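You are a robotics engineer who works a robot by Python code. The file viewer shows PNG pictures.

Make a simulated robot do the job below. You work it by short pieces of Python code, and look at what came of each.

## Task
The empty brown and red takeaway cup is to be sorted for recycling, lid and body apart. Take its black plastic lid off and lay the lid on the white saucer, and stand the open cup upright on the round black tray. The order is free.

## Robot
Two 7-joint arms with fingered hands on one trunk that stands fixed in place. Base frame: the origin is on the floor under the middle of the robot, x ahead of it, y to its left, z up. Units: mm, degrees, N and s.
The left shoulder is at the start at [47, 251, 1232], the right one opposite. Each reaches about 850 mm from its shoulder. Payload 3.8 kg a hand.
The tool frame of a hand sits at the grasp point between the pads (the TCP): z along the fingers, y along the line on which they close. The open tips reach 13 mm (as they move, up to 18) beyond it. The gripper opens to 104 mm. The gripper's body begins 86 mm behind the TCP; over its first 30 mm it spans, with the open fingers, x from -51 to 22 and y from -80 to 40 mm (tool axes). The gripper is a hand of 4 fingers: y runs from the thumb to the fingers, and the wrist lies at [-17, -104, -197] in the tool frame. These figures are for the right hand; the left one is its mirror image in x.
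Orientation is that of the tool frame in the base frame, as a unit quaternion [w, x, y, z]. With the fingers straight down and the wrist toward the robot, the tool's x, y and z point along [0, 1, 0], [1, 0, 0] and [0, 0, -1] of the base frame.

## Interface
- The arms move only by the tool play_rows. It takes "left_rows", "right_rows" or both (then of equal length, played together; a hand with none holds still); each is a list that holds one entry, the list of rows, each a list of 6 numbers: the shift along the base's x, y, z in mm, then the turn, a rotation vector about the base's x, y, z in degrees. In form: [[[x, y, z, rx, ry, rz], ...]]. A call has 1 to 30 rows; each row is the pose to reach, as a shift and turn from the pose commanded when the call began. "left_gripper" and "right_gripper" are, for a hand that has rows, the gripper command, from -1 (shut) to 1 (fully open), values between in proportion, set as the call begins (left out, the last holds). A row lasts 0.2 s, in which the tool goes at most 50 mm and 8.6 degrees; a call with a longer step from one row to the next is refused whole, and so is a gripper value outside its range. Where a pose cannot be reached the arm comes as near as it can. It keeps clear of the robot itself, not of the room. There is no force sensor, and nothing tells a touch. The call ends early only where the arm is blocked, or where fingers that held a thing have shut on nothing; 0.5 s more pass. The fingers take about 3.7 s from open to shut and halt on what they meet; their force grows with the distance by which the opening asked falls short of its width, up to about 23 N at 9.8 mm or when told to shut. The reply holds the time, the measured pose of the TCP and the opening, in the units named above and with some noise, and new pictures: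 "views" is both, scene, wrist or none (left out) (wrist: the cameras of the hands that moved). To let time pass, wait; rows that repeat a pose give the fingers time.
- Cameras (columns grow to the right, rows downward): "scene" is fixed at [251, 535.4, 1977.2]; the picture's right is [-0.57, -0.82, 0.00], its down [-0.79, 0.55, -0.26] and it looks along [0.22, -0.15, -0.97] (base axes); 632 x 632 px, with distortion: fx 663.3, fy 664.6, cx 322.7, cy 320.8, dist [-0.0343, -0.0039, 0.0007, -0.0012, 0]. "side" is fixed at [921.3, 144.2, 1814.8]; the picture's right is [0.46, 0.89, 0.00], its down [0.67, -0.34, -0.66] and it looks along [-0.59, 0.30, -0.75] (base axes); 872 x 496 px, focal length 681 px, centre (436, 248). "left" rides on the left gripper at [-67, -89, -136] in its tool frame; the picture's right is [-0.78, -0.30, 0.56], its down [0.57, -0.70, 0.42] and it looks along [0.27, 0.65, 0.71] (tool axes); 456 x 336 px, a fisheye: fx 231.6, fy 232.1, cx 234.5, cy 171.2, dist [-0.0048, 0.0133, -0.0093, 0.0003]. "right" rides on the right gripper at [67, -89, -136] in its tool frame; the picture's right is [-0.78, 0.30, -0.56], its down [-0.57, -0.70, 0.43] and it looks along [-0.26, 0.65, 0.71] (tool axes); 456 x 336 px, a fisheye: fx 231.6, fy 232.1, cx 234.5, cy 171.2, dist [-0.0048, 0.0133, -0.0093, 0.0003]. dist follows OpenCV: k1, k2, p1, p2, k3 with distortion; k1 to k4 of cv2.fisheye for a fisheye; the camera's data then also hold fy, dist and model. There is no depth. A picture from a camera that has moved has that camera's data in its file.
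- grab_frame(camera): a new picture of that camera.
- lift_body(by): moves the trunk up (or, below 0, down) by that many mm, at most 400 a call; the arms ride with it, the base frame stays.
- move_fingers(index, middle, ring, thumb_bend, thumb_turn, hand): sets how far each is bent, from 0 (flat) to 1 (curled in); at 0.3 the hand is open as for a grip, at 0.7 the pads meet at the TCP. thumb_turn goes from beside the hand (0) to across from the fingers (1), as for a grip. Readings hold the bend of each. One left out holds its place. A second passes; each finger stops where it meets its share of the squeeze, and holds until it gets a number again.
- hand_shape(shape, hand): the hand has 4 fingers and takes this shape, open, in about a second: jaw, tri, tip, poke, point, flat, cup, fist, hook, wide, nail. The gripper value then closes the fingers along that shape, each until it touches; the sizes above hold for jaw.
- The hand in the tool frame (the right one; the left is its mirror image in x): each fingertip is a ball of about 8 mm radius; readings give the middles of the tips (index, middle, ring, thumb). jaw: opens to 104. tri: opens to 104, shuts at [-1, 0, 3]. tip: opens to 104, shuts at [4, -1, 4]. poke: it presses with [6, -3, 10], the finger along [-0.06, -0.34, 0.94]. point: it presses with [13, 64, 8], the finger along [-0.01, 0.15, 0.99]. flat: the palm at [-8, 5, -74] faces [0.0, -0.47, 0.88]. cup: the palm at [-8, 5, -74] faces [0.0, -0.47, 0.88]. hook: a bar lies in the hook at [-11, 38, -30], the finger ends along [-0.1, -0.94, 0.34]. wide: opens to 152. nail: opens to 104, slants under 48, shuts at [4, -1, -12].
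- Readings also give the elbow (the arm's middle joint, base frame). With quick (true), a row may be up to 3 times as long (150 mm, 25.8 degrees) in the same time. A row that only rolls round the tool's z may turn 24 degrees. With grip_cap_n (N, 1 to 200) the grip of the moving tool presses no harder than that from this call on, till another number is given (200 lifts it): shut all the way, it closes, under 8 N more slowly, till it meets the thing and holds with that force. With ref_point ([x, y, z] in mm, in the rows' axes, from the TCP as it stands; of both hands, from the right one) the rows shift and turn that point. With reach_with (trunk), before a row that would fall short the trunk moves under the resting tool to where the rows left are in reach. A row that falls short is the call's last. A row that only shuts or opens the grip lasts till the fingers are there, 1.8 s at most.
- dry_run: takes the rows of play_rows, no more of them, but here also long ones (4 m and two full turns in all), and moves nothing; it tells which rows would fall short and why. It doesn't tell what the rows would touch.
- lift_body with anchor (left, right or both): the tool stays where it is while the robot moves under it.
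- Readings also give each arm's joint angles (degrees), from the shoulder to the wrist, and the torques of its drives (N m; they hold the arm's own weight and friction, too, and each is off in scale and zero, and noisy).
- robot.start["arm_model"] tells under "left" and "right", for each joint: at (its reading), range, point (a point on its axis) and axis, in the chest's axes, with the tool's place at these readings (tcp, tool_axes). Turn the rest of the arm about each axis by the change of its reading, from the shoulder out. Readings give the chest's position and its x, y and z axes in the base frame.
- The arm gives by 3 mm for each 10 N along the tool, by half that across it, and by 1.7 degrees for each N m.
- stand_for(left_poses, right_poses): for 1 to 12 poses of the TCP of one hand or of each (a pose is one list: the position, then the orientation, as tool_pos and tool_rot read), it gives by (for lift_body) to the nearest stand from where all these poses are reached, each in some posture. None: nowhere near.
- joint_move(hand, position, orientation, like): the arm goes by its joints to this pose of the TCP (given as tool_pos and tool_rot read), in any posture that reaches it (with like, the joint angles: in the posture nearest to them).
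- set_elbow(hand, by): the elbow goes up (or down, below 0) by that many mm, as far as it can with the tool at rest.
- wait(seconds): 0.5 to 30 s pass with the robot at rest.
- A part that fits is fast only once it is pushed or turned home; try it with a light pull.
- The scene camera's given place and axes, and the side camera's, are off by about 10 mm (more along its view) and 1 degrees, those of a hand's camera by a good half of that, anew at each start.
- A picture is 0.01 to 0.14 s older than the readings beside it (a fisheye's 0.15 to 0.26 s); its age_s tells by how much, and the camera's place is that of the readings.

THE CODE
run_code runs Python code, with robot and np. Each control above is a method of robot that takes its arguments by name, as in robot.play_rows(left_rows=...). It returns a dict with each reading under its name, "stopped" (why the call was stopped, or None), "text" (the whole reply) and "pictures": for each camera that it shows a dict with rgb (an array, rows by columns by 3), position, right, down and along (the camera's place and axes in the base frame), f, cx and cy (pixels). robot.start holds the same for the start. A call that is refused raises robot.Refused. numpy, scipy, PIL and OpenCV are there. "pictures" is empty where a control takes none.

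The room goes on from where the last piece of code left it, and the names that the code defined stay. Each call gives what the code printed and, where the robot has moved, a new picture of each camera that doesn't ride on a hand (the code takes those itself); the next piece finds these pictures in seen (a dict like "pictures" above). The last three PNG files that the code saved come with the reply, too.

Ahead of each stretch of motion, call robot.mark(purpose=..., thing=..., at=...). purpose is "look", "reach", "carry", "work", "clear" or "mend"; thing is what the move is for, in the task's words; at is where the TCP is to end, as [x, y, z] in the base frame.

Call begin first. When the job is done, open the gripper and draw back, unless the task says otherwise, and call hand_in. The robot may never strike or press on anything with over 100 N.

Request:
begin()

```text
The code runs in /workdir/runs/start0.
time: 0.0
left_tool_pos: [379.8, 460.0, 1150.8]
left_tool_rot: [0.0, 0.707, 0.708, -0.001]
left_grip_width: 103.6
left_shape: jaw
left_bend: [0.3, 0.3, 0.3, 0.3, 0.98]
left_fingertips: [[-12.6, 59.1, 2.9], [11.0, 60.3, 4.2], [34.6, 60.3, -0.1], [-0.3, -59.4, 1.1]]
left_joint angles: [10.6, 68.4, 35.4, 124.9, 76.2, -102.8, 21.4]
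left_joint torques: [7.0, 11.76, 6.48, -1.28, -0.11, 0.89, -0.01]
left_elbow: [83.3, 554.8, 1132.2]
right_tool_pos: [547.3, 7.4, 1195.6]
right_tool_rot: [0.0, 0.707, 0.707, -0.001]
right_grip_width: 103.8
right_shape: jaw
right_bend: [0.3, 0.3, 0.3, 0.3, 0.98]
right_fingertips: [[12.0, 59.8, 2.6], [-10.7, 60.1, 3.9], [-34.8, 58.1, -0.3], [-0.7, -60.8, 1.6]]
right_joint angles: [116.7, 12.5, -90.0, 88.0, -104.1, 86.4, -104.1]
right_joint torques: [16.62, 0.89, 6.69, -1.84, -0.73, -0.21, 0.03]
right_elbow: [343.6, -290.9, 1356.1]
trunk travel left (down, up): [-383.0, 373.0]
chest position: [30.3, 1.2, 1232.7]
chest axes: [[0.9972, 0.0001, -0.0746], [-0.0002, 1.0, -0.0015], [0.0746, 0.0015, 0.9972]]
at 0 s; pictures: scene, side
```

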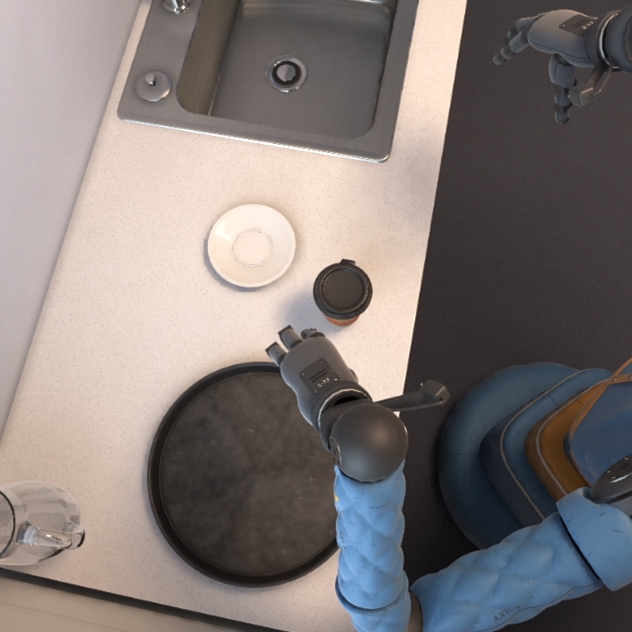

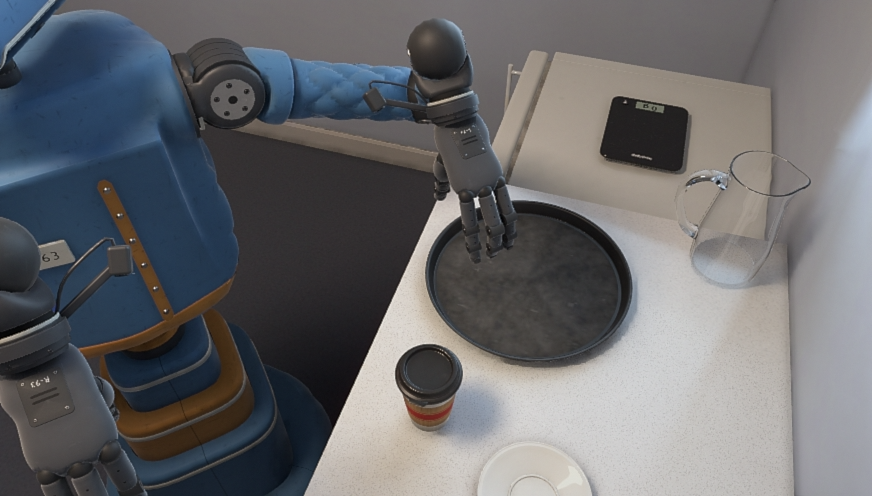

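```python
import numpy as np, cv2, json
from PIL import Image
S=robot.start
print(S.keys())
for k,p in S['pictures'].items():
    print(k,{kk:(vv if kk!='rgb' else vv.shape) for kk,vv in p.items()})
print(json.dumps(S['arm_model'],default=lambda x:np.array(x).tolist()))
def crop(p,box,s,name):
    im=Image.fromarray(p['rgb'] if isinstance(p,dict) else p).crop(box)
    im=im.resize((im.width*s,im.height*s),Image.BICUBIC); im.save(name)
crop(S['pictures']['scene'],(290,240,400,350),8,'a.png')
crop(S['pictures']['side'],(375,330,485,440),8,'b.png')
```

```text
dict_keys(['stopped', 'text', 'time', 'left_tool_pos', 'left_tool_rot', 'left_grip_width', 'left_shape', 'left_bend', 'left_fingertips', 'left_joint angles', 'left_joint torques', 'left_elbow', 'right_tool_pos', 'right_tool_rot', 'right_grip_width', 'right_shape', 'right_bend', 'right_fingertips', 'right_joint angles', 'right_joint torques', 'right_elbow', 'trunk travel left (down, up)', 'chest position', 'chest axes', 'pictures', 'arm_model'])
scene {'position': array([ 251. ,  535.4, 1977.2]), 'right': array([-0.5689, -0.8224,  0.    ]), 'down': array([-0.7938,  0.5491, -0.2615]), 'along': array([ 0.2151, -0.1488, -0.9652]), 'f': 663.3, 'cx': 322.7, 'cy': 320.8, 'fy': 664.6, 'dist': array([-0.0343, -0.0039,  0.0007, -0.0012,  0.    ]), 'model': 'radial', 'age_s': 0.051, 'rgb': (632, 632, 3)}
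right {'position': array([ 459.9,   76. , 1332.9]), 'right': array([ 0.2972, -0.7746,  0.5583]), 'down': array([-0.7007, -0.5741, -0.4236]), 'along': array([ 0.6486, -0.2653, -0.7134]), 'f': 231.6, 'cx': 234.5, 'cy': 171.2, 'fy': 232.1, 'dist': array([-0.0048,  0.0133, -0.0093,  0.0003]), 'model': 'fisheye', 'age_s': 0.178, 'rgb': (336, 456, 3)}
left {'position': array([ 291.2,  395.1, 1288.9]), 'right': array([-0.2966, -0.7771, -0.5551]), 'down': array([-0.7014,  0.5717, -0.4255]), 'along': array([ 0.6481,  0.2631, -0.7147]), 'f': 231.6, 'cx': 234.5, 'cy': 171.2, 'fy': 232.1, 'dist': array([-0.0048,  0.0133, -0.0093,  0.0003]), 'model': 'fisheye', 'age_s': 0.213, 'rgb': (336, 456, 3)}
side {'position': array([ 921.3,  144.2, 1814.8]), 'right': array([0.4557, 0.8901, 0.    ]), 'down': array([ 0.6698, -0.3429, -0.6586]), 'along': array([-0.5862,  0.3001, -0.7525]), 'f': 681.4, 'cx': 436.0, 'cy': 248.0, 'age_s': 0.101, 'rgb': (496, 872, 3)}
{"left": {"at": [10.59, 68.35, 35.44, 124.92, 76.19, -102.82, 21.44], "range": [[-66.0, 170.0], [-23.0, 147.0], [-147.0, 147.0], [2.0, 144.0], [-164.0, 164.0], [-115.0, 115.0], [-172.0, 172.0]], "point": [[16.4, 179.8, 0.9], [16.4, 248.8, 1.0], [23.0, 338.8, -33.9], [59.2, 555.0, -95.2], [123.7, 547.1, -19.5], [231.8, 474.7, 135.4], [268.2, 474.8, 94.2]], "axis": [[0.0001, -1.0, -0.0015], [0.9824, -0.0002, 0.1866], [-0.0687, -0.93, 0.3611], [0.7109, -0.2996, -0.6363], [-0.5346, 0.3577, -0.7657], [-0.274, -0.9304, -0.2433], [-0.661, -0.0016, 0.7504]], "slides": [false, false, false, false, false, false, false], "tcp": [351.0, 458.3, -52.6], "tool_axes": [[-0.0003, 1.0, 0.0019], [0.9971, 0.0002, 0.0762], [0.0762, 0.0019, -0.9971]]}, "right": {"at": [116.69, 12.54, -90.02, 88.0, -104.07, 86.35, -104.07], "range": [[-66.0, 170.0], [-23.0, 147.0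], [-147.0, 147.0], [2.0, 144.0], [-164.0, 164.0], [-115.0, 115.0], [-172.0, 172.0]], "point": [[16.4, -183.4, 0.4], [16.4, -252.5, 0.3], [100.7, -273.5, 42.9], [302.9, -293.8, 145.3], [349.8, -209.1, 169.1], [395.2, -13.2, 192.3], [431.5, -13.1, 151.1]], "axis": [[0.0001, -1.0, -0.0015], [0.4517, 0.0014, -0.8921], [0.8709, -0.2177, 0.4406], [-0.4517, -0.001, 0.8922], [0.2241, 0.9678, 0.1146], [-0.7278, 0.2444, -0.6407], [0.661, 0.0015, -0.7504]], "slides": [false, false, false, false, false, false, false], "tcp": [514.3, 4.0, 4.4], "tool_axes": [[0.0001, 1.0, 0.002], [0.9971, -0.0002, 0.0763], [0.0763, 0.002, -0.9971]]}}
at 0 s; pictures: a.png, b.png
```

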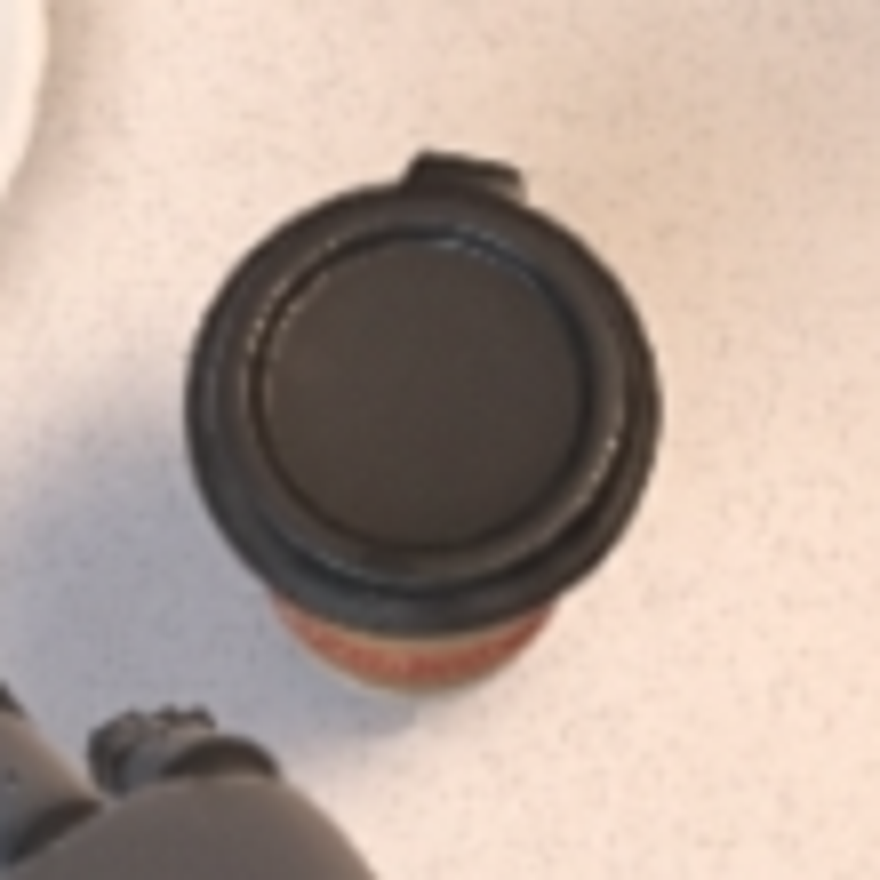

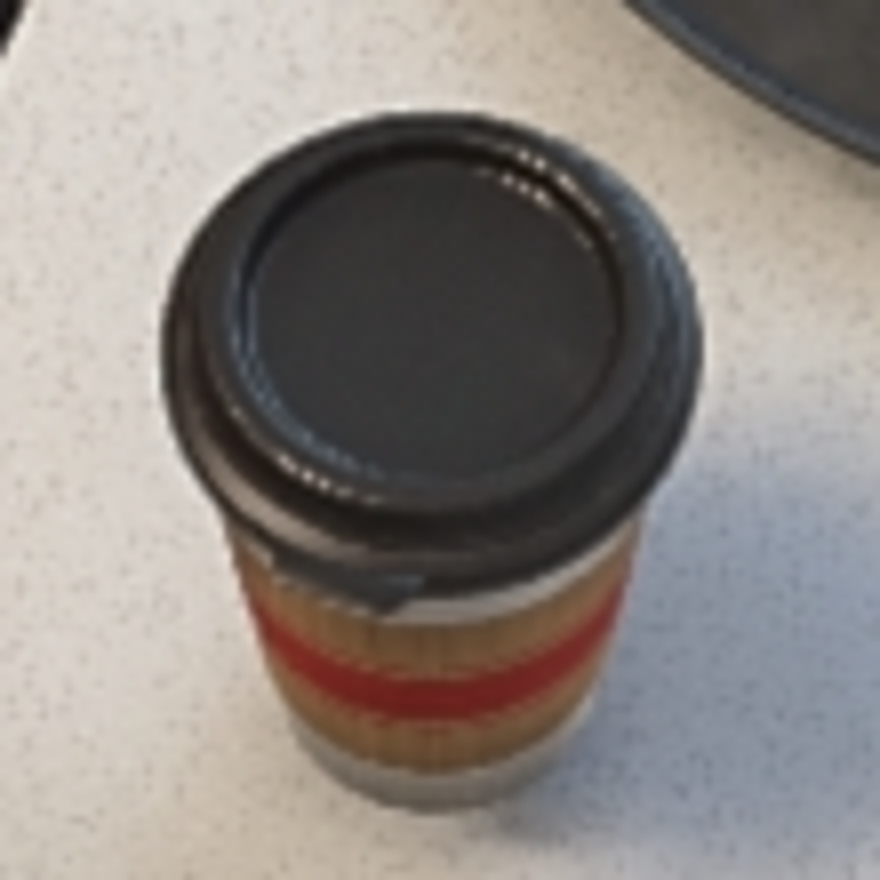

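```python
from scipy.spatial.transform import Rotation as Rot
from scipy.optimize import least_squares
def camR(p): return np.array([p['right'],p['down'],p['along']])
def Kmat(p): return np.array([[p['f'],0,p['cx']],[0,p.get('fy',p['f']),p['cy']],[0,0,1.]])
def proj(p,X):
    X=np.atleast_2d(np.array(X,float)); c=(X-p['position'])@camR(p).T
    m=p.get('model')
    if m=='fisheye':
        r=np.hypot(c[:,0],c[:,1]); th=np.arctan2(r,c[:,2]); k=p['dist']
        td=th*(1+k[0]*th**2+k[1]*th**4+k[2]*th**6+k[3]*th**8)
        return np.c_[p['cx']+p['f']*td*c[:,0]/r, p['cy']+p['fy']*td*c[:,1]/r]
    d=np.array(p.get('dist',np.zeros(5)),float)
    return cv2.projectPoints(c.reshape(-1,1,3),np.zeros(3),np.zeros(3),Kmat(p),d)[0].reshape(-1,2)
def ray(p,uv):
    uv=np.array(uv,float).reshape(-1,1,2)
    if p.get('model')=='fisheye': n=cv2.fisheye.undistortPoints(uv,Kmat(p),np.array(p['dist'],float))
    else: n=cv2.undistortPoints(uv,Kmat(p),np.array(p.get('dist',np.zeros(5)),float))
    n=n.reshape(-1,2); d=np.c_[n,np.ones(len(n))]@camR(p)
    d/=np.linalg.norm(d,axis=1)[:,None]
    return d if len(d)>1 else d[0]
def onz(p,uv,z):
    d=np.atleast_2d(ray(p,uv)); t=(z-p['position'][2])/d[:,2]
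    r=p['position']+d*t[:,None]
    return r if len(r)>1 else r[0]
def tri(obs):
    A=np.zeros((3,3));b=np.zeros(3)
    for p,uv in obs:
        d=ray(p,uv);M=np.eye(3)-np.outer(d,d);A+=M;b+=M@p['position']
    X=np.linalg.solve(A,b)
    return X,[np.linalg.norm(np.cross(X-p['position'],ray(p,uv))) for p,uv in obs]
P=S['pictures']
np.set_printoptions(precision=1,suppress=True)
print('lid top',tri([(P['scene'],(290+421/8-.5,240+390/8-.5)),(P['side'],(375+433/8-.5,330+315/8-.5))]))
print('tab',tri([(P['scene'],(290+420/8-.5,240+152/8-.5)),(P['side'],(375+390/8-.5,330+612/8-.5))]))
print('saucer',tri([(P['scene'],(252.5,247)),(P['side'],(535,497))]))
for c in ['left','right']:
    crop(P[c],(0,0,456,336),3,c+'.png')
```

```text
lid top (array([ 491. ,  344.2, 1031. ]), [np.float64(8.368864050395796), np.float64(8.36886405039582)])
tab (array([ 532.2,  315.4, 1022.8]), [np.float64(8.59536203433282), np.float64(8.595362034332888)])
saucer (array([667.7, 407. , 922.4]), [np.float64(12.113396790477609), np.float64(12.113396790477623)])
at 0 s; pictures: left.png, right.png
```

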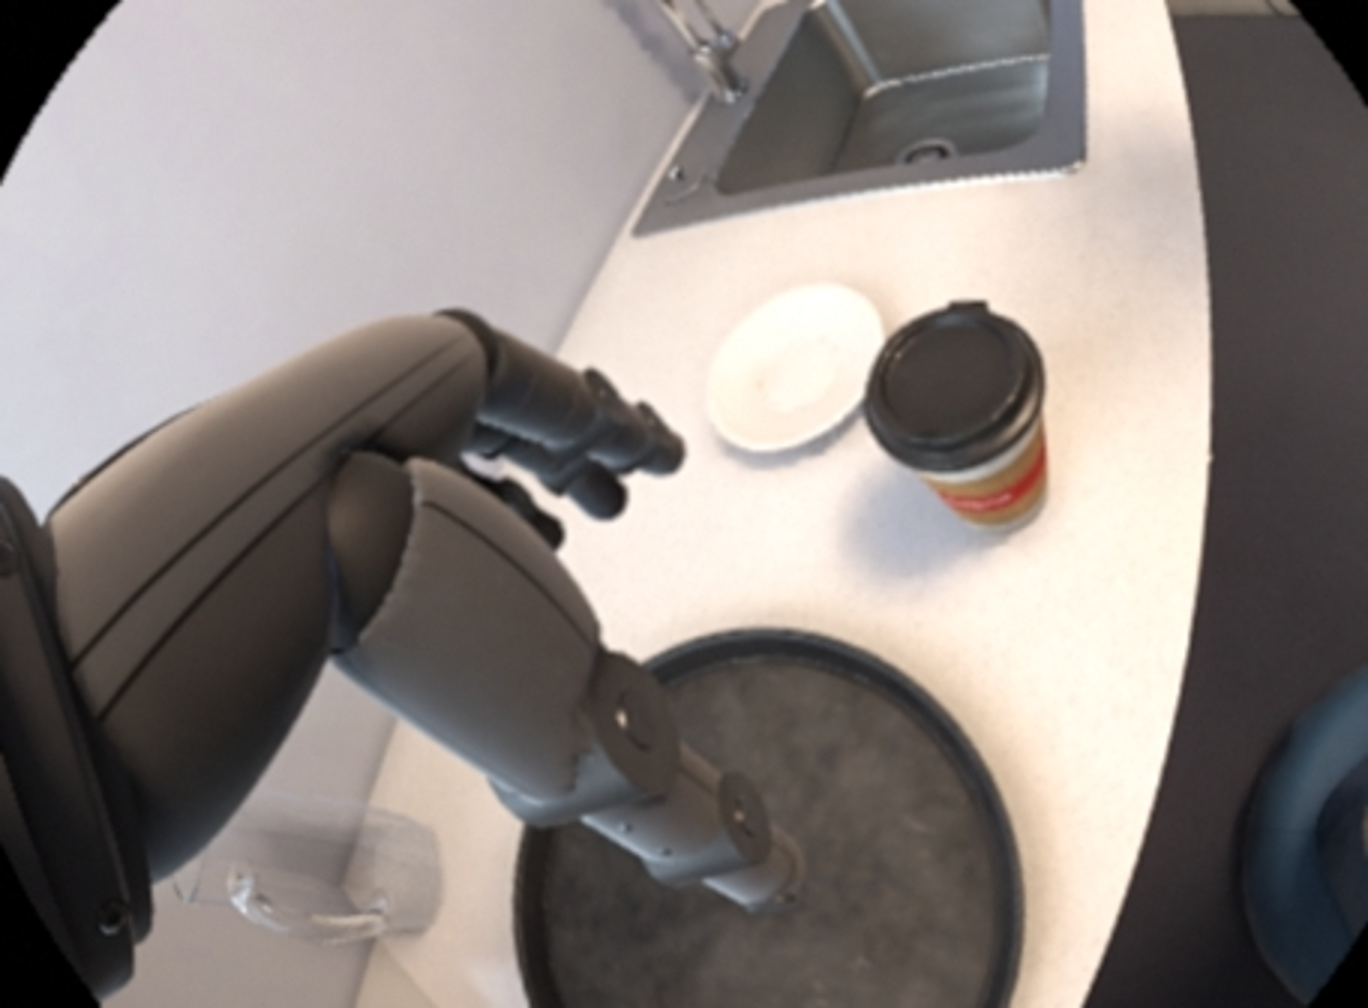

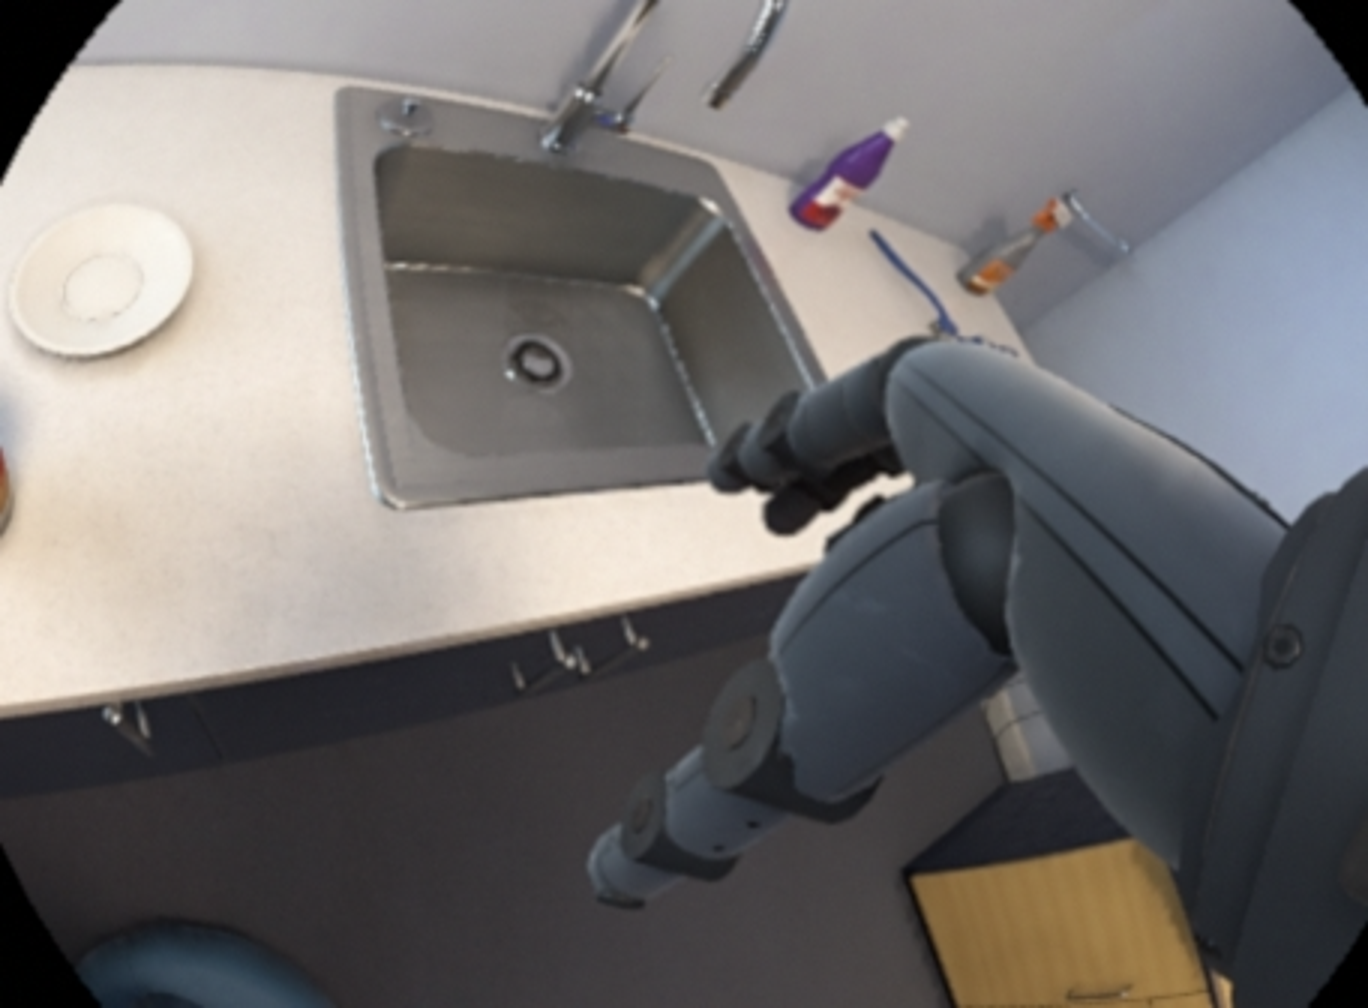

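```python
def avg(cam,n=6):
    ps=[robot.grab_frame(camera=cam) for i in range(n)]
    ps=[q['pictures'][cam] if 'pictures' in q else q for q in ps]
    p=dict(ps[0]); p['rgb']=np.mean([q['rgb'].astype(float) for q in ps],0).round().astype(np.uint8)
    for k in ['position','right','down','along']: p[k]=np.mean([q[k] for q in ps],0)
    return p
r=robot.grab_frame(camera='scene'); print(r.keys(), r['text'])
A0={c:avg(c) for c in ['scene','side','left','right']}
def q2R(q): return Rot.from_quat([q[1],q[2],q[3],q[0]]).as_matrix()
def R2q(R):
    q=Rot.from_matrix(R).as_quat(); return [q[3],q[0],q[1],q[2]]
def tips(s,h): return np.array(s[h+'_tool_pos'])+np.array(s[h+'_fingertips'])@q2R(s[h+'_tool_rot']).T
def view(p,box,s,name,pts=None,lines=None,gamma=1.0,grid=0):
    rgb=p['rgb']
    if gamma!=1: rgb=(255*(rgb/255.)**gamma).astype(np.uint8)
    im=Image.fromarray(rgb).crop(box); im=np.array(im.resize((im.width*s,im.height*s),Image.BICUBIC))
    f=lambda uv:((np.array(uv)+.5-np.array(box[:2]))*s)
    if pts is not None:
        for uv in pts: cv2.circle(im,tuple(int(round(v)) for v in f(uv)),3,(0,255,0),-1)
    if lines is not None:
        for L in lines: cv2.polylines(im,[np.round(f(L)*16).astype(np.int32)],False,(0,255,255),1,cv2.LINE_AA,4)
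    if name: Image.fromarray(im).save(name)
    return im
T=np.r_[tips(S,'left'),tips(S,'right')]
a=view(A0['scene'],(250,300,350,400),8,None,proj(A0['scene'],T),gamma=.7)
b=view(A0['scene'],(480,30,580,130),8,None,proj(A0['scene'],T),gamma=.6)
Image.fromarray(np.hstack([a,b])).save('a.png')
view(A0['side'],(420,170,530,280),8,'b.png',proj(A0['side'],T),gamma=.6)
a=view(A0['left'],(140,110,300,320),4,None,proj(A0['left'],T[:4]),gamma=.7)
b=view(A0['right'],(170,110,330,320),4,None,proj(A0['right'],T[4:]),gamma=.7)
Image.fromarray(np.hstack([a,b])).save('c.png')
```

```text
dict_keys(['stopped', 'text', 'taken', 'pictures']) taken
at 0 s; pictures: a.png, b.png, c.png
```

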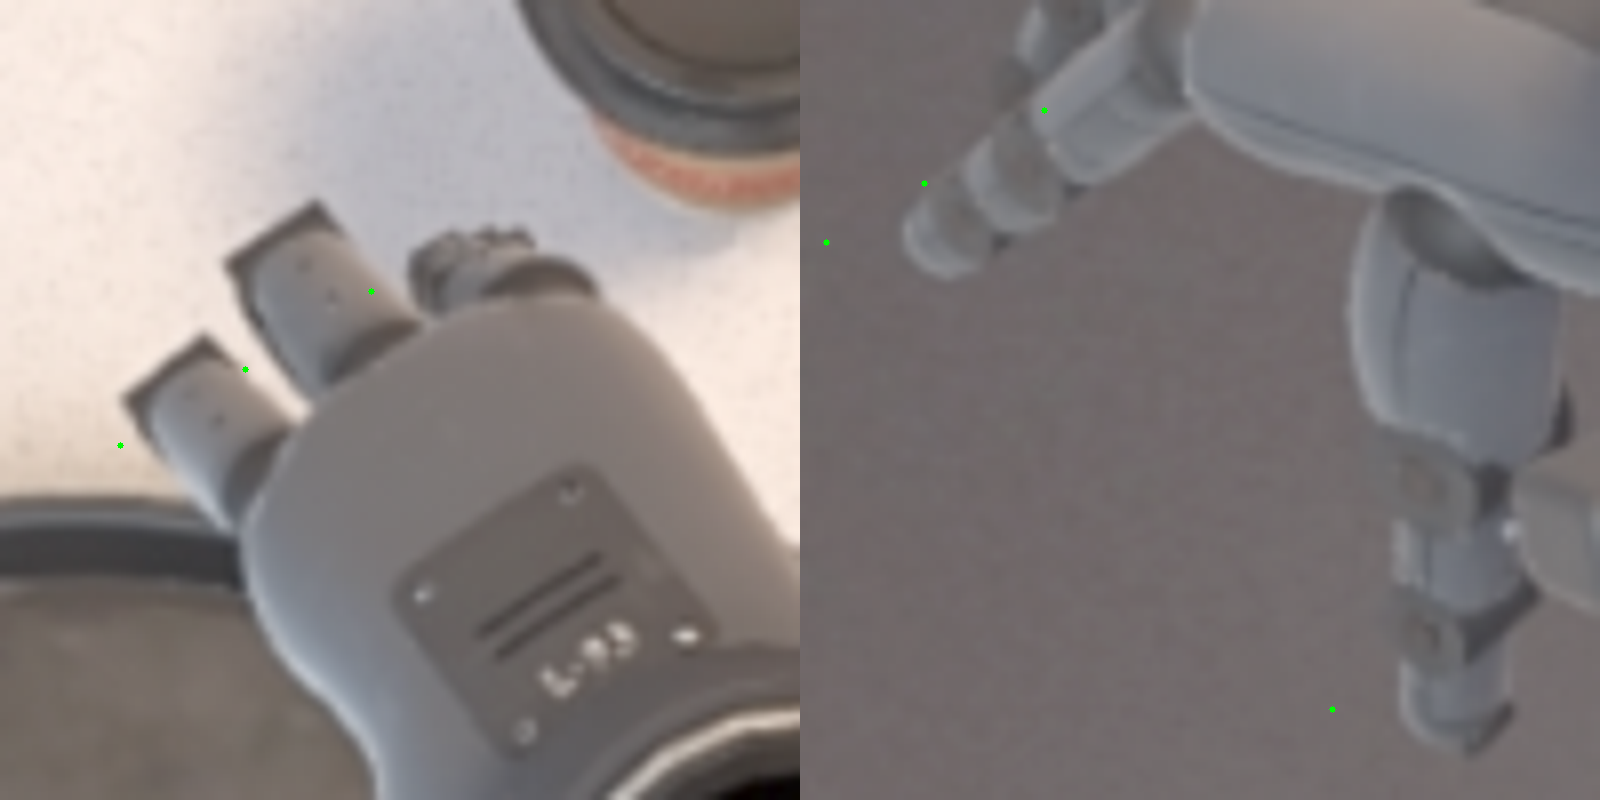

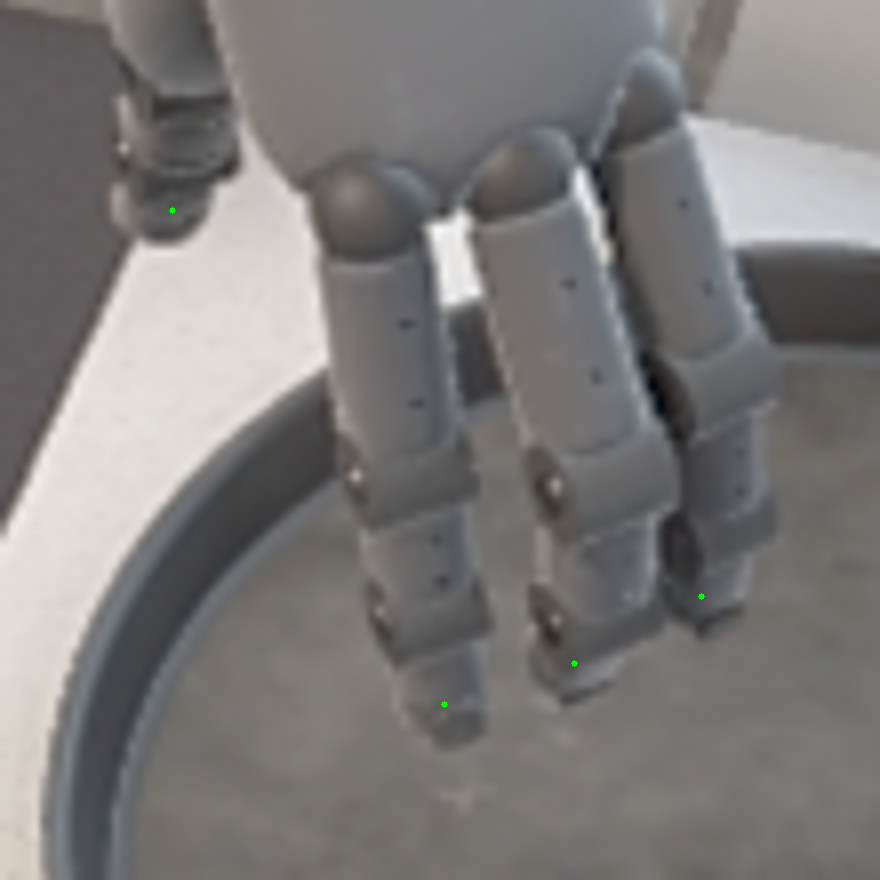

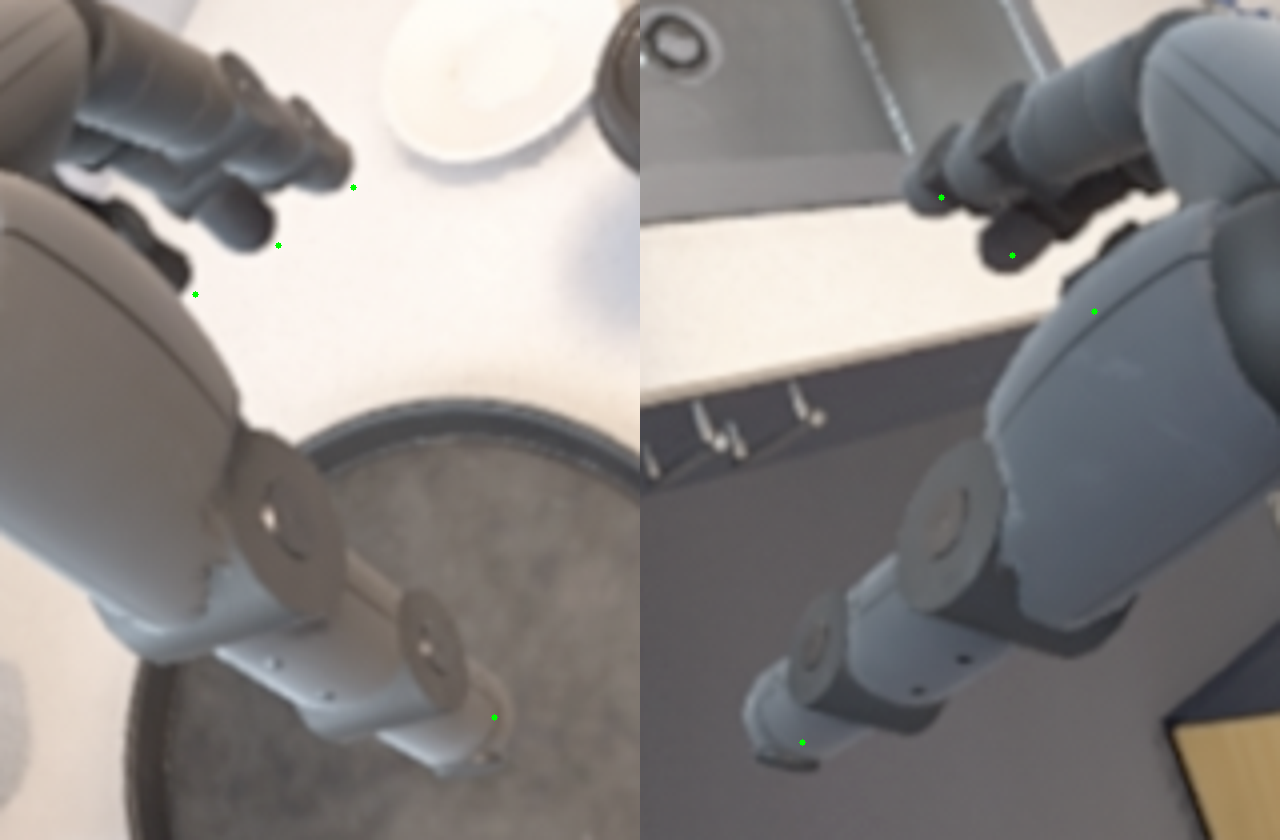

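```python
from scipy.ndimage import map_coordinates, gaussian_filter1d
def circ(c,r,n=90,a0=0,a1=360):
    a=np.radians(np.linspace(a0,a1,n)); return np.c_[c[0]+r*np.cos(a),c[1]+r*np.sin(a),np.full(n,c[2])]
def edges(p,curve,w=4,sign=0,minc=6,chan=None):
    g=p['rgb'].astype(float).mean(2) if chan is None else p['rgb'].astype(float)@np.array(chan)
    t=np.gradient(curve,axis=0); t/=np.linalg.norm(t,axis=1)[:,None]; n=np.c_[t[:,1],-t[:,0]]
    if np.mean(np.sum(n*(curve-curve.mean(0)),1))<0: n=-n
    s=np.arange(-w,w+.01,.1); out=[]
    for c,nn in zip(curve,n):
        q=c+s[:,None]*nn
        if q.min()<1 or q[:,0].max()>g.shape[1]-2 or q[:,1].max()>g.shape[0]-2: continue
        v=map_coordinates(g,[q[:,1],q[:,0]],order=1); d=gaussian_filter1d(v,5,order=1)*10
        e=np.abs(d) if sign==0 else d*sign
        i=e.argmax()
        if e[i]>minc and 2<i<len(s)-3: out.append(q[i])
    return np.array(out)
def fitcirc(p,uvs,z):
    X=onz(p,uvs,z)[:,:2]; M=np.c_[2*X,np.ones(len(X))]; s=np.linalg.lstsq(M,(X**2).sum(1),rcond=None)[0]
    return np.r_[s[:2],z],np.sqrt(s[2]+s[0]**2+s[1]**2)
rough={('scene','tray'):([(148,475),(250,362),(255,587),(180,395),(180,553),(325,563)],940),
('side','tray'):([(426,272),(633,285),(540,366),(525,200),(600,228),(460,338)],940),
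('left','tray'):(np.array([(514,900),(770,627),(1024,910),(950,720),(660,655),(1005,1000)])/3,940),
('scene','saucer'):([(208,246),(296,245),(252,204),(252,287)],935),
('side','saucer'):([(477,490),(591,490),(530,441),(560,448),(495,455)],935),
('left','saucer'):(np.array([(707,390),(770,450),(884,335),(825,284),(850,410)])/3,935),
('right','saucer'):(np.array([(10,300),(80,357),(193,260),(125,204),(160,323)])/3,935),
('scene','lid'):(np.array([(186,400),(662,410),(425,637),(330,195),(560,590)])/8+[290,240],1020),
('side','lid'):(np.array([(161,350),(704,350),(430,110),(590,555),(230,520)])/8+[375,330],1020),
('left','lid'):(np.array([(865,400),(940,472),(1046,385),(1010,318),(900,328)])/3,1020)}
E={}
for (c,o),(uv,z) in rough.items():
    cc,r=fitcirc(A0[c],uv,z)
    e=edges(A0[c],proj(A0[c],circ(cc,r,72)),w=3,sign=(-1 if o=='saucer' else 1),minc=(3 if o=='saucer' else 20))
    for it in range(3):
        cc,r=fitcirc(A0[c],e,z); res=np.linalg.norm(onz(A0[c],e,z)-cc,axis=1)-r
        e=e[np.abs(res)<max(2.5*res.std(),.5)]
    E[c,o]=e; print(c,o,cc,round(r,1),len(e),res.std().round(2))
ims=[view(A0[c],b,s,None,np.vstack([v for k,v in E.items() if k[0]==c])) for c,b,s in [('scene',(130,190,400,600),3),('side',(380,190,650,496),3),('left',(150,80,380,336),3)]]
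for i,n in zip(ims,'abc'): Image.fromarray(i).save(n+'.png')
```

```text
scene tray [345.8 592.1 940. ] 168.9 47 0.22
side tray [357.1 603.  940. ] 170.0 46 0.31
left tray [360.3 610.5 940. ] 171.9 34 0.39
scene saucer [660.8 398.  935. ] 74.3 72 0.33
side saucer [674.9 413.9 935. ] 74.8 30 0.71
left saucer [686.8 414.6 935. ] 77.3 70 1.37
right saucer [667.  407.8 935. ] 72.2 59 0.39
scene lid [ 486.5  336.5 1020. ] 45.2 63 0.27
side lid [ 494.7  351.2 1020. ] 45.8 64 0.44
left lid [ 509.1  349.1 1020. ] 49.0 72 1.82
at 0 s; pictures: a.png, b.png, c.png
```

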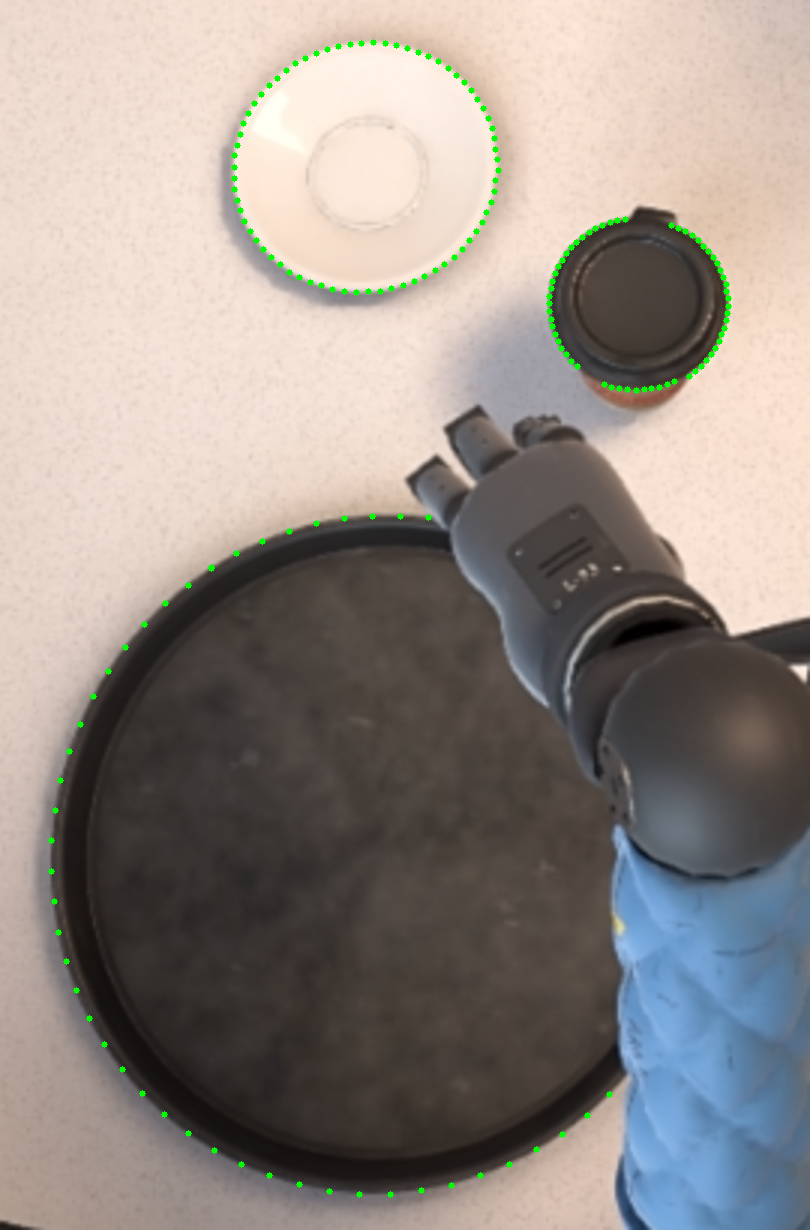

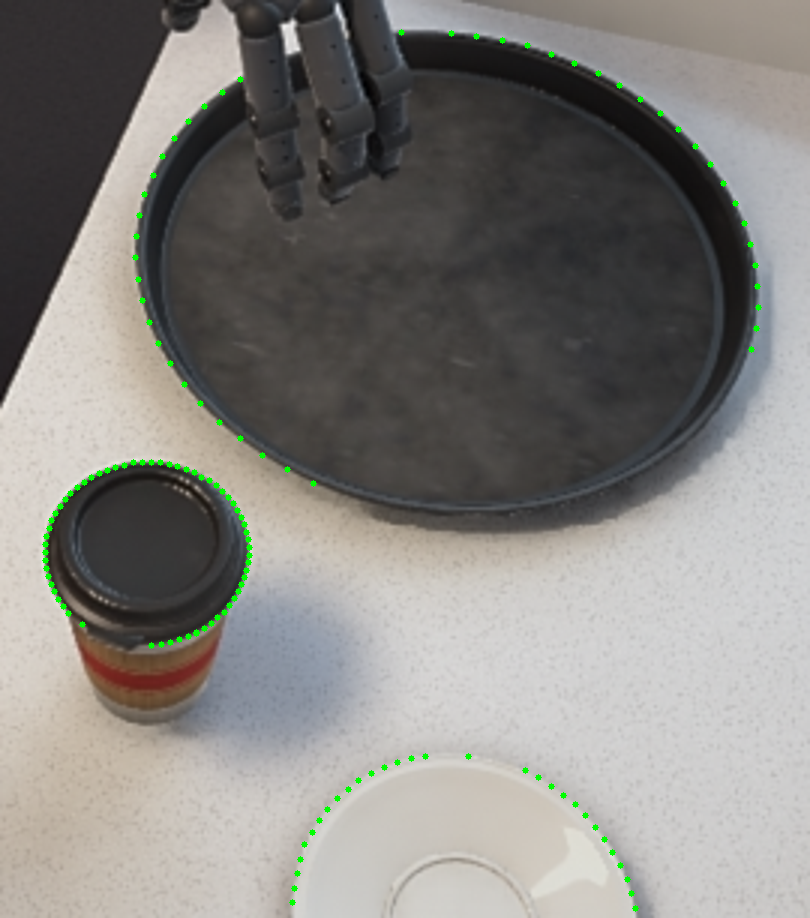

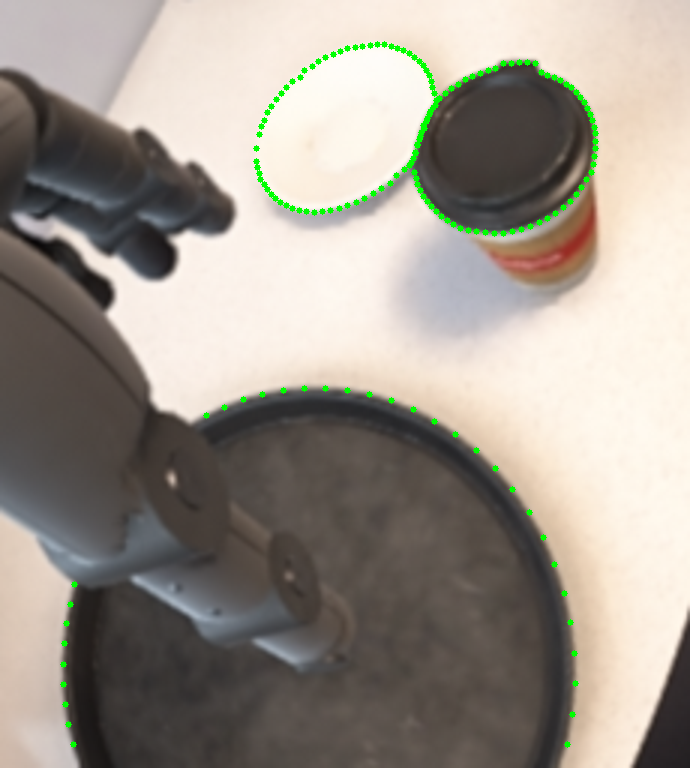

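```python
def line_edges(p,X0,X1,n=30,w=4,minc=10):
    cur=proj(p,np.linspace(X0,X1,n)); return edges(p,cur,w=w,minc=minc)
L={}
for c,a,b in [('scene',(465,5),(405,385)),('side',(432,205),(308,490)),('left',(1175/3,30/3),(1100/3,960/3)),('right',(20/3,716/3),(780/3,574/3))]:
    L[c]=line_edges(A0[c],onz(A0[c],a,915),onz(A0[c],b,915)); print(c,len(L[c]),onz(A0[c],L[c][[0,-1]],915))
a=view(A0['scene'],(110,50,400,180),4,None)
b=view(A0['left'],(200,20,393,100),6,None)
c=view(A0['right'],(100,20,293,180),6,None)
Image.fromarray(a).save('a.png');Image.fromarray(b).save('b.png');Image.fromarray(c).save('c.png')
```

```text
scene 30 [[ 848.8 -213.7  915. ]
 [ 325.2  324.8  915. ]]
side 30 [[125.6 546.6 915. ]
 [523.2 152.3 915. ]]
left 30 [[ 774.9 -105.8  915. ]
 [ 245.2  434.6  915. ]]
right 30 [[ 425.8  238.2  915. ]
 [ 836.4 -167.6  915. ]]
at 0 s; pictures: a.png, b.png, c.png
```

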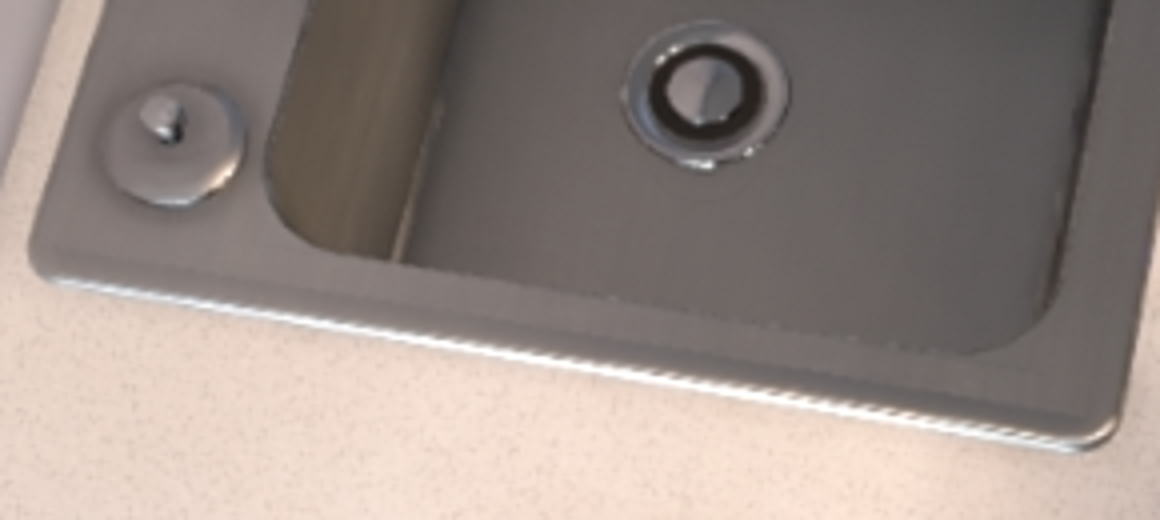

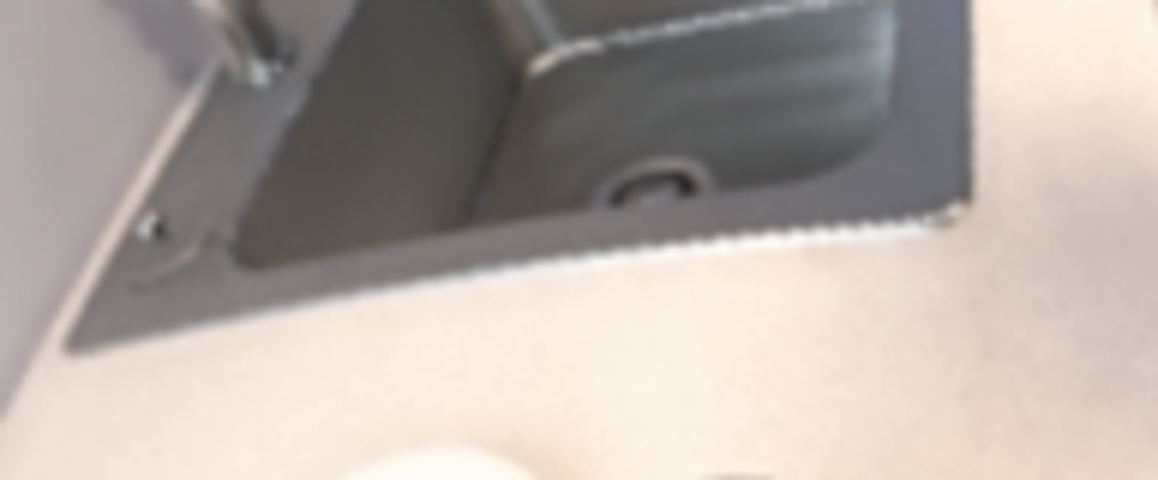

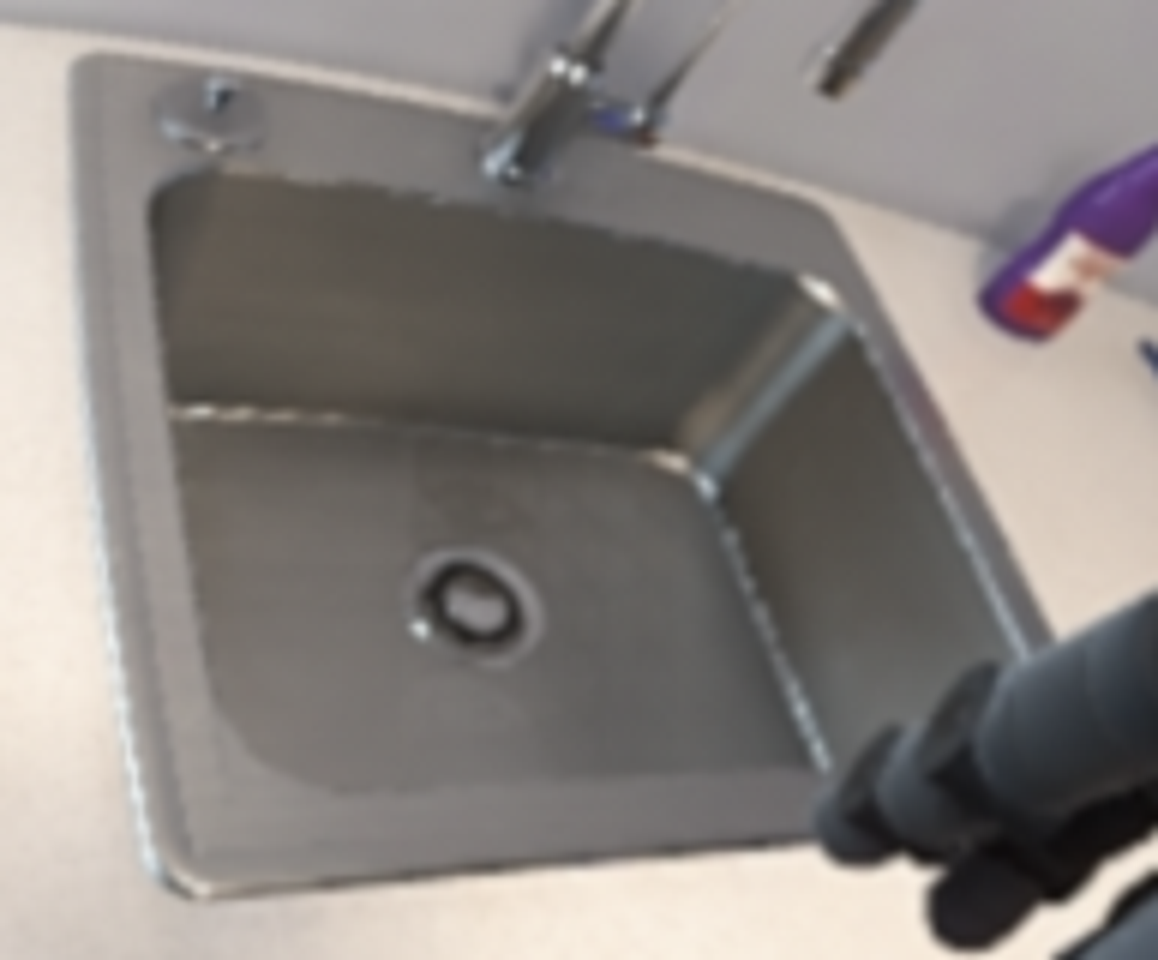

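```python
def corr(p,d):
    # d: shift (camera axes) and rotation (camera axes, deg)
    q=dict(p); R=camR(p); u,_,vt=np.linalg.svd(R); R=u@vt
    q['position']=p['position']+d[:3]@R
    R2=Rot.from_rotvec(np.radians(d[3:])).as_matrix()@R
    q['right'],q['down'],q['along']=R2
    return q
h=lambda x,y,s,ox,oy:(x/s+ox-.5,y/s+oy-.5)
known=[('scene',h(145,232,8,480,30),T[4]),('scene',h(652,705,8,480,30),T[7]),
('side',h(440,700,8,420,170),T[0]),('side',h(570,660,8,420,170),T[1]),('side',h(700,592,8,420,170),T[2]),('side',h(160,200,8,420,170),T[3]),
('left',h(325,165,4,140,110),T[0]),('left',h(246,222,4,140,110),T[1]),('left',h(163,270,4,140,110),T[2]),('left',h(465,715,4,140,110),T[3]),
('right',h(292,188,4,170,110),T[4]),('right',h(368,243,4,170,110),T[5]),('right',h(155,715,4,170,110),T[7])]
free=[{'scene':h(706,91,4,110,50),'left':h(655,193,6,200,20),'right':h(473,604,6,100,20)},
{'scene':h(162,113,4,110,50),'left':h(150,222,6,200,20),'right':h(218,88,6,100,20)},
{'scene':h(36,271,4,110,50),'left':h(66,351,6,200,20),'right':h(76,60,6,100,20)},
{'scene':h(1106,444,4,110,50),'left':h(964,222,6,200,20),'right':h(165,888,6,100,20)}]
cams=['scene','side','left','right']
def lidres(p,e,c,prof):
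    return np.min([np.linalg.norm(onz(p,e,z)[:,:2]-c,axis=1)-r for r,z in prof],axis=0)
def unpack(x):
    return {c:corr(A0[c],x[6*i:6*i+6]) for i,c in enumerate(cams)}
def resid(x):
    C=unpack(x); r=[]
    for i,c in enumerate(cams):
        s=np.array([6,6,10,.6,.6,.6]) if i<2 else np.array([3.5,3.5,5,.4,.4,.4])
        r.append(x[6*i:6*i+6]/s)
    for c,uv,X in known: r.append((proj(C[c],X)[0]-uv)/(1.0 if c in('scene','side') else 1.5))
    tr=x[24:28];sa=x[28:32];li=x[32:39];ln=x[39:42];F=x[42:].reshape(-1,3)
    for (c,o),e in E.items():
        if o=='lid': rr=lidres(C[c],e,li[:2],[(li[2],li[3]),(li[2]-.5,li[4]),(li[5],li[6])])
        else:
            m=tr if o=='tray' else sa; rr=np.linalg.norm(onz(C[c],e,m[2])[:,:2]-m[:2],axis=1)-m[3]
        r.append(rr/2.)
    for c,e in L.items():
        X=onz(C[c],e,ln[2]); r.append((X[:,0]*np.cos(ln[0])+X[:,1]*np.sin(ln[0])-ln[1])/(3. if c!='right' else 1000))
    for f,X in zip(free,F):
        for c,uv in f.items(): r.append((proj(C[c],X)[0]-uv)/1.)
    r.append([(li[4]-li[3]-6)/3,(li[5]-37)/2,(li[6]-li[4]-10)/5])
    return np.concatenate(r)
x0=np.r_[np.zeros(24),355,603,940,170,670,410,935,74,495,348,45,1018,1024,37,1035,.785,475,915,np.concatenate([tri([(A0[c],uv) for c,uv in f.items()])[0] for f in free])]
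sol=least_squares(resid,x0,loss='soft_l1',x_scale='jac'); x=sol.x
sd=np.sqrt(np.diag(np.linalg.pinv(sol.jac.T@sol.jac)))
np.set_printoptions(precision=2,suppress=True)
print(x[:24].reshape(4,6)); print('tray',x[24:28],sd[24:28]);print('saucer',x[28:32],sd[28:32]);print('lid',x[32:39],sd[32:39]);print('edge',x[39:42],sd[39:42]);print(x[42:].reshape(-1,3))
C0=unpack(x); D={c:x[6*i:6*i+6].copy() for i,c in enumerate(cams)}
for c,uv,X in known: print(c,proj(C0[c],X)[0]-uv)
li=x[32:39]; cup=li[:2].copy()
def cuplines(p,c,prof): return [proj(p,circ([c[0],c[1],z],r)) for r,z in prof]
prof=[(li[2],li[3]),(li[5],li[6]),(30,x[41])]
view(C0['side'],(375,330,485,440),8,'a.png',lines=cuplines(C0['side'],cup,prof),gamma=.7)
view(C0['left'],(270,85,370,185),8,'b.png',lines=cuplines(C0['left'],cup,prof),gamma=.7)
view(C0['scene'],(290,240,400,350),8,'c.png',lines=cuplines(C0['scene'],cup,prof),gamma=.7)
```

```text
[[-1.6  -4.7   1.7   0.37  0.9   0.48]
 [-1.59  1.59  7.81 -0.07 -0.19 -0.14]
 [ 4.41  0.87  6.71  1.14 -0.42  0.2 ]
 [ 1.78  2.75 -4.98 -0.06 -0.02 -0.47]]
tray [352.97 607.71 932.65 170.3 ] [1.22 1.46 1.95 0.77]
saucer [670.91 416.26 930.28  74.42] [1.35 1.09 1.93 0.3 ]
lid [ 494.91  352.31   44.76 1019.32 1023.8    37.91 1033.75] [0.78 0.65 0.29 1.47 1.52 1.64 2.37]
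edge [  0.79 476.15 907.96] [0.   1.28 4.29]
[[1036.8   121.34  742.29]
 [1048.74  395.85  931.34]
 [1027.29  481.68  908.87]
 [ 677.24  131.57  911.59]]
scene [ 0.08 -0.24]
scene [ 0.25 -0.07]
side [-0.13  0.01]
side [ 0.02 -0.11]
side [-0.23 -0.12]
side [0.29 0.45]
left [ 0.08 -0.7 ]
left [0.74 0.12]
left [0.35 0.56]
left [-0.5   0.14]
right [-0.   -0.27]
right [-1.58  0.23]
right [0.43 0.08]
at 0 s; pictures: a.png, b.png, c.png
```

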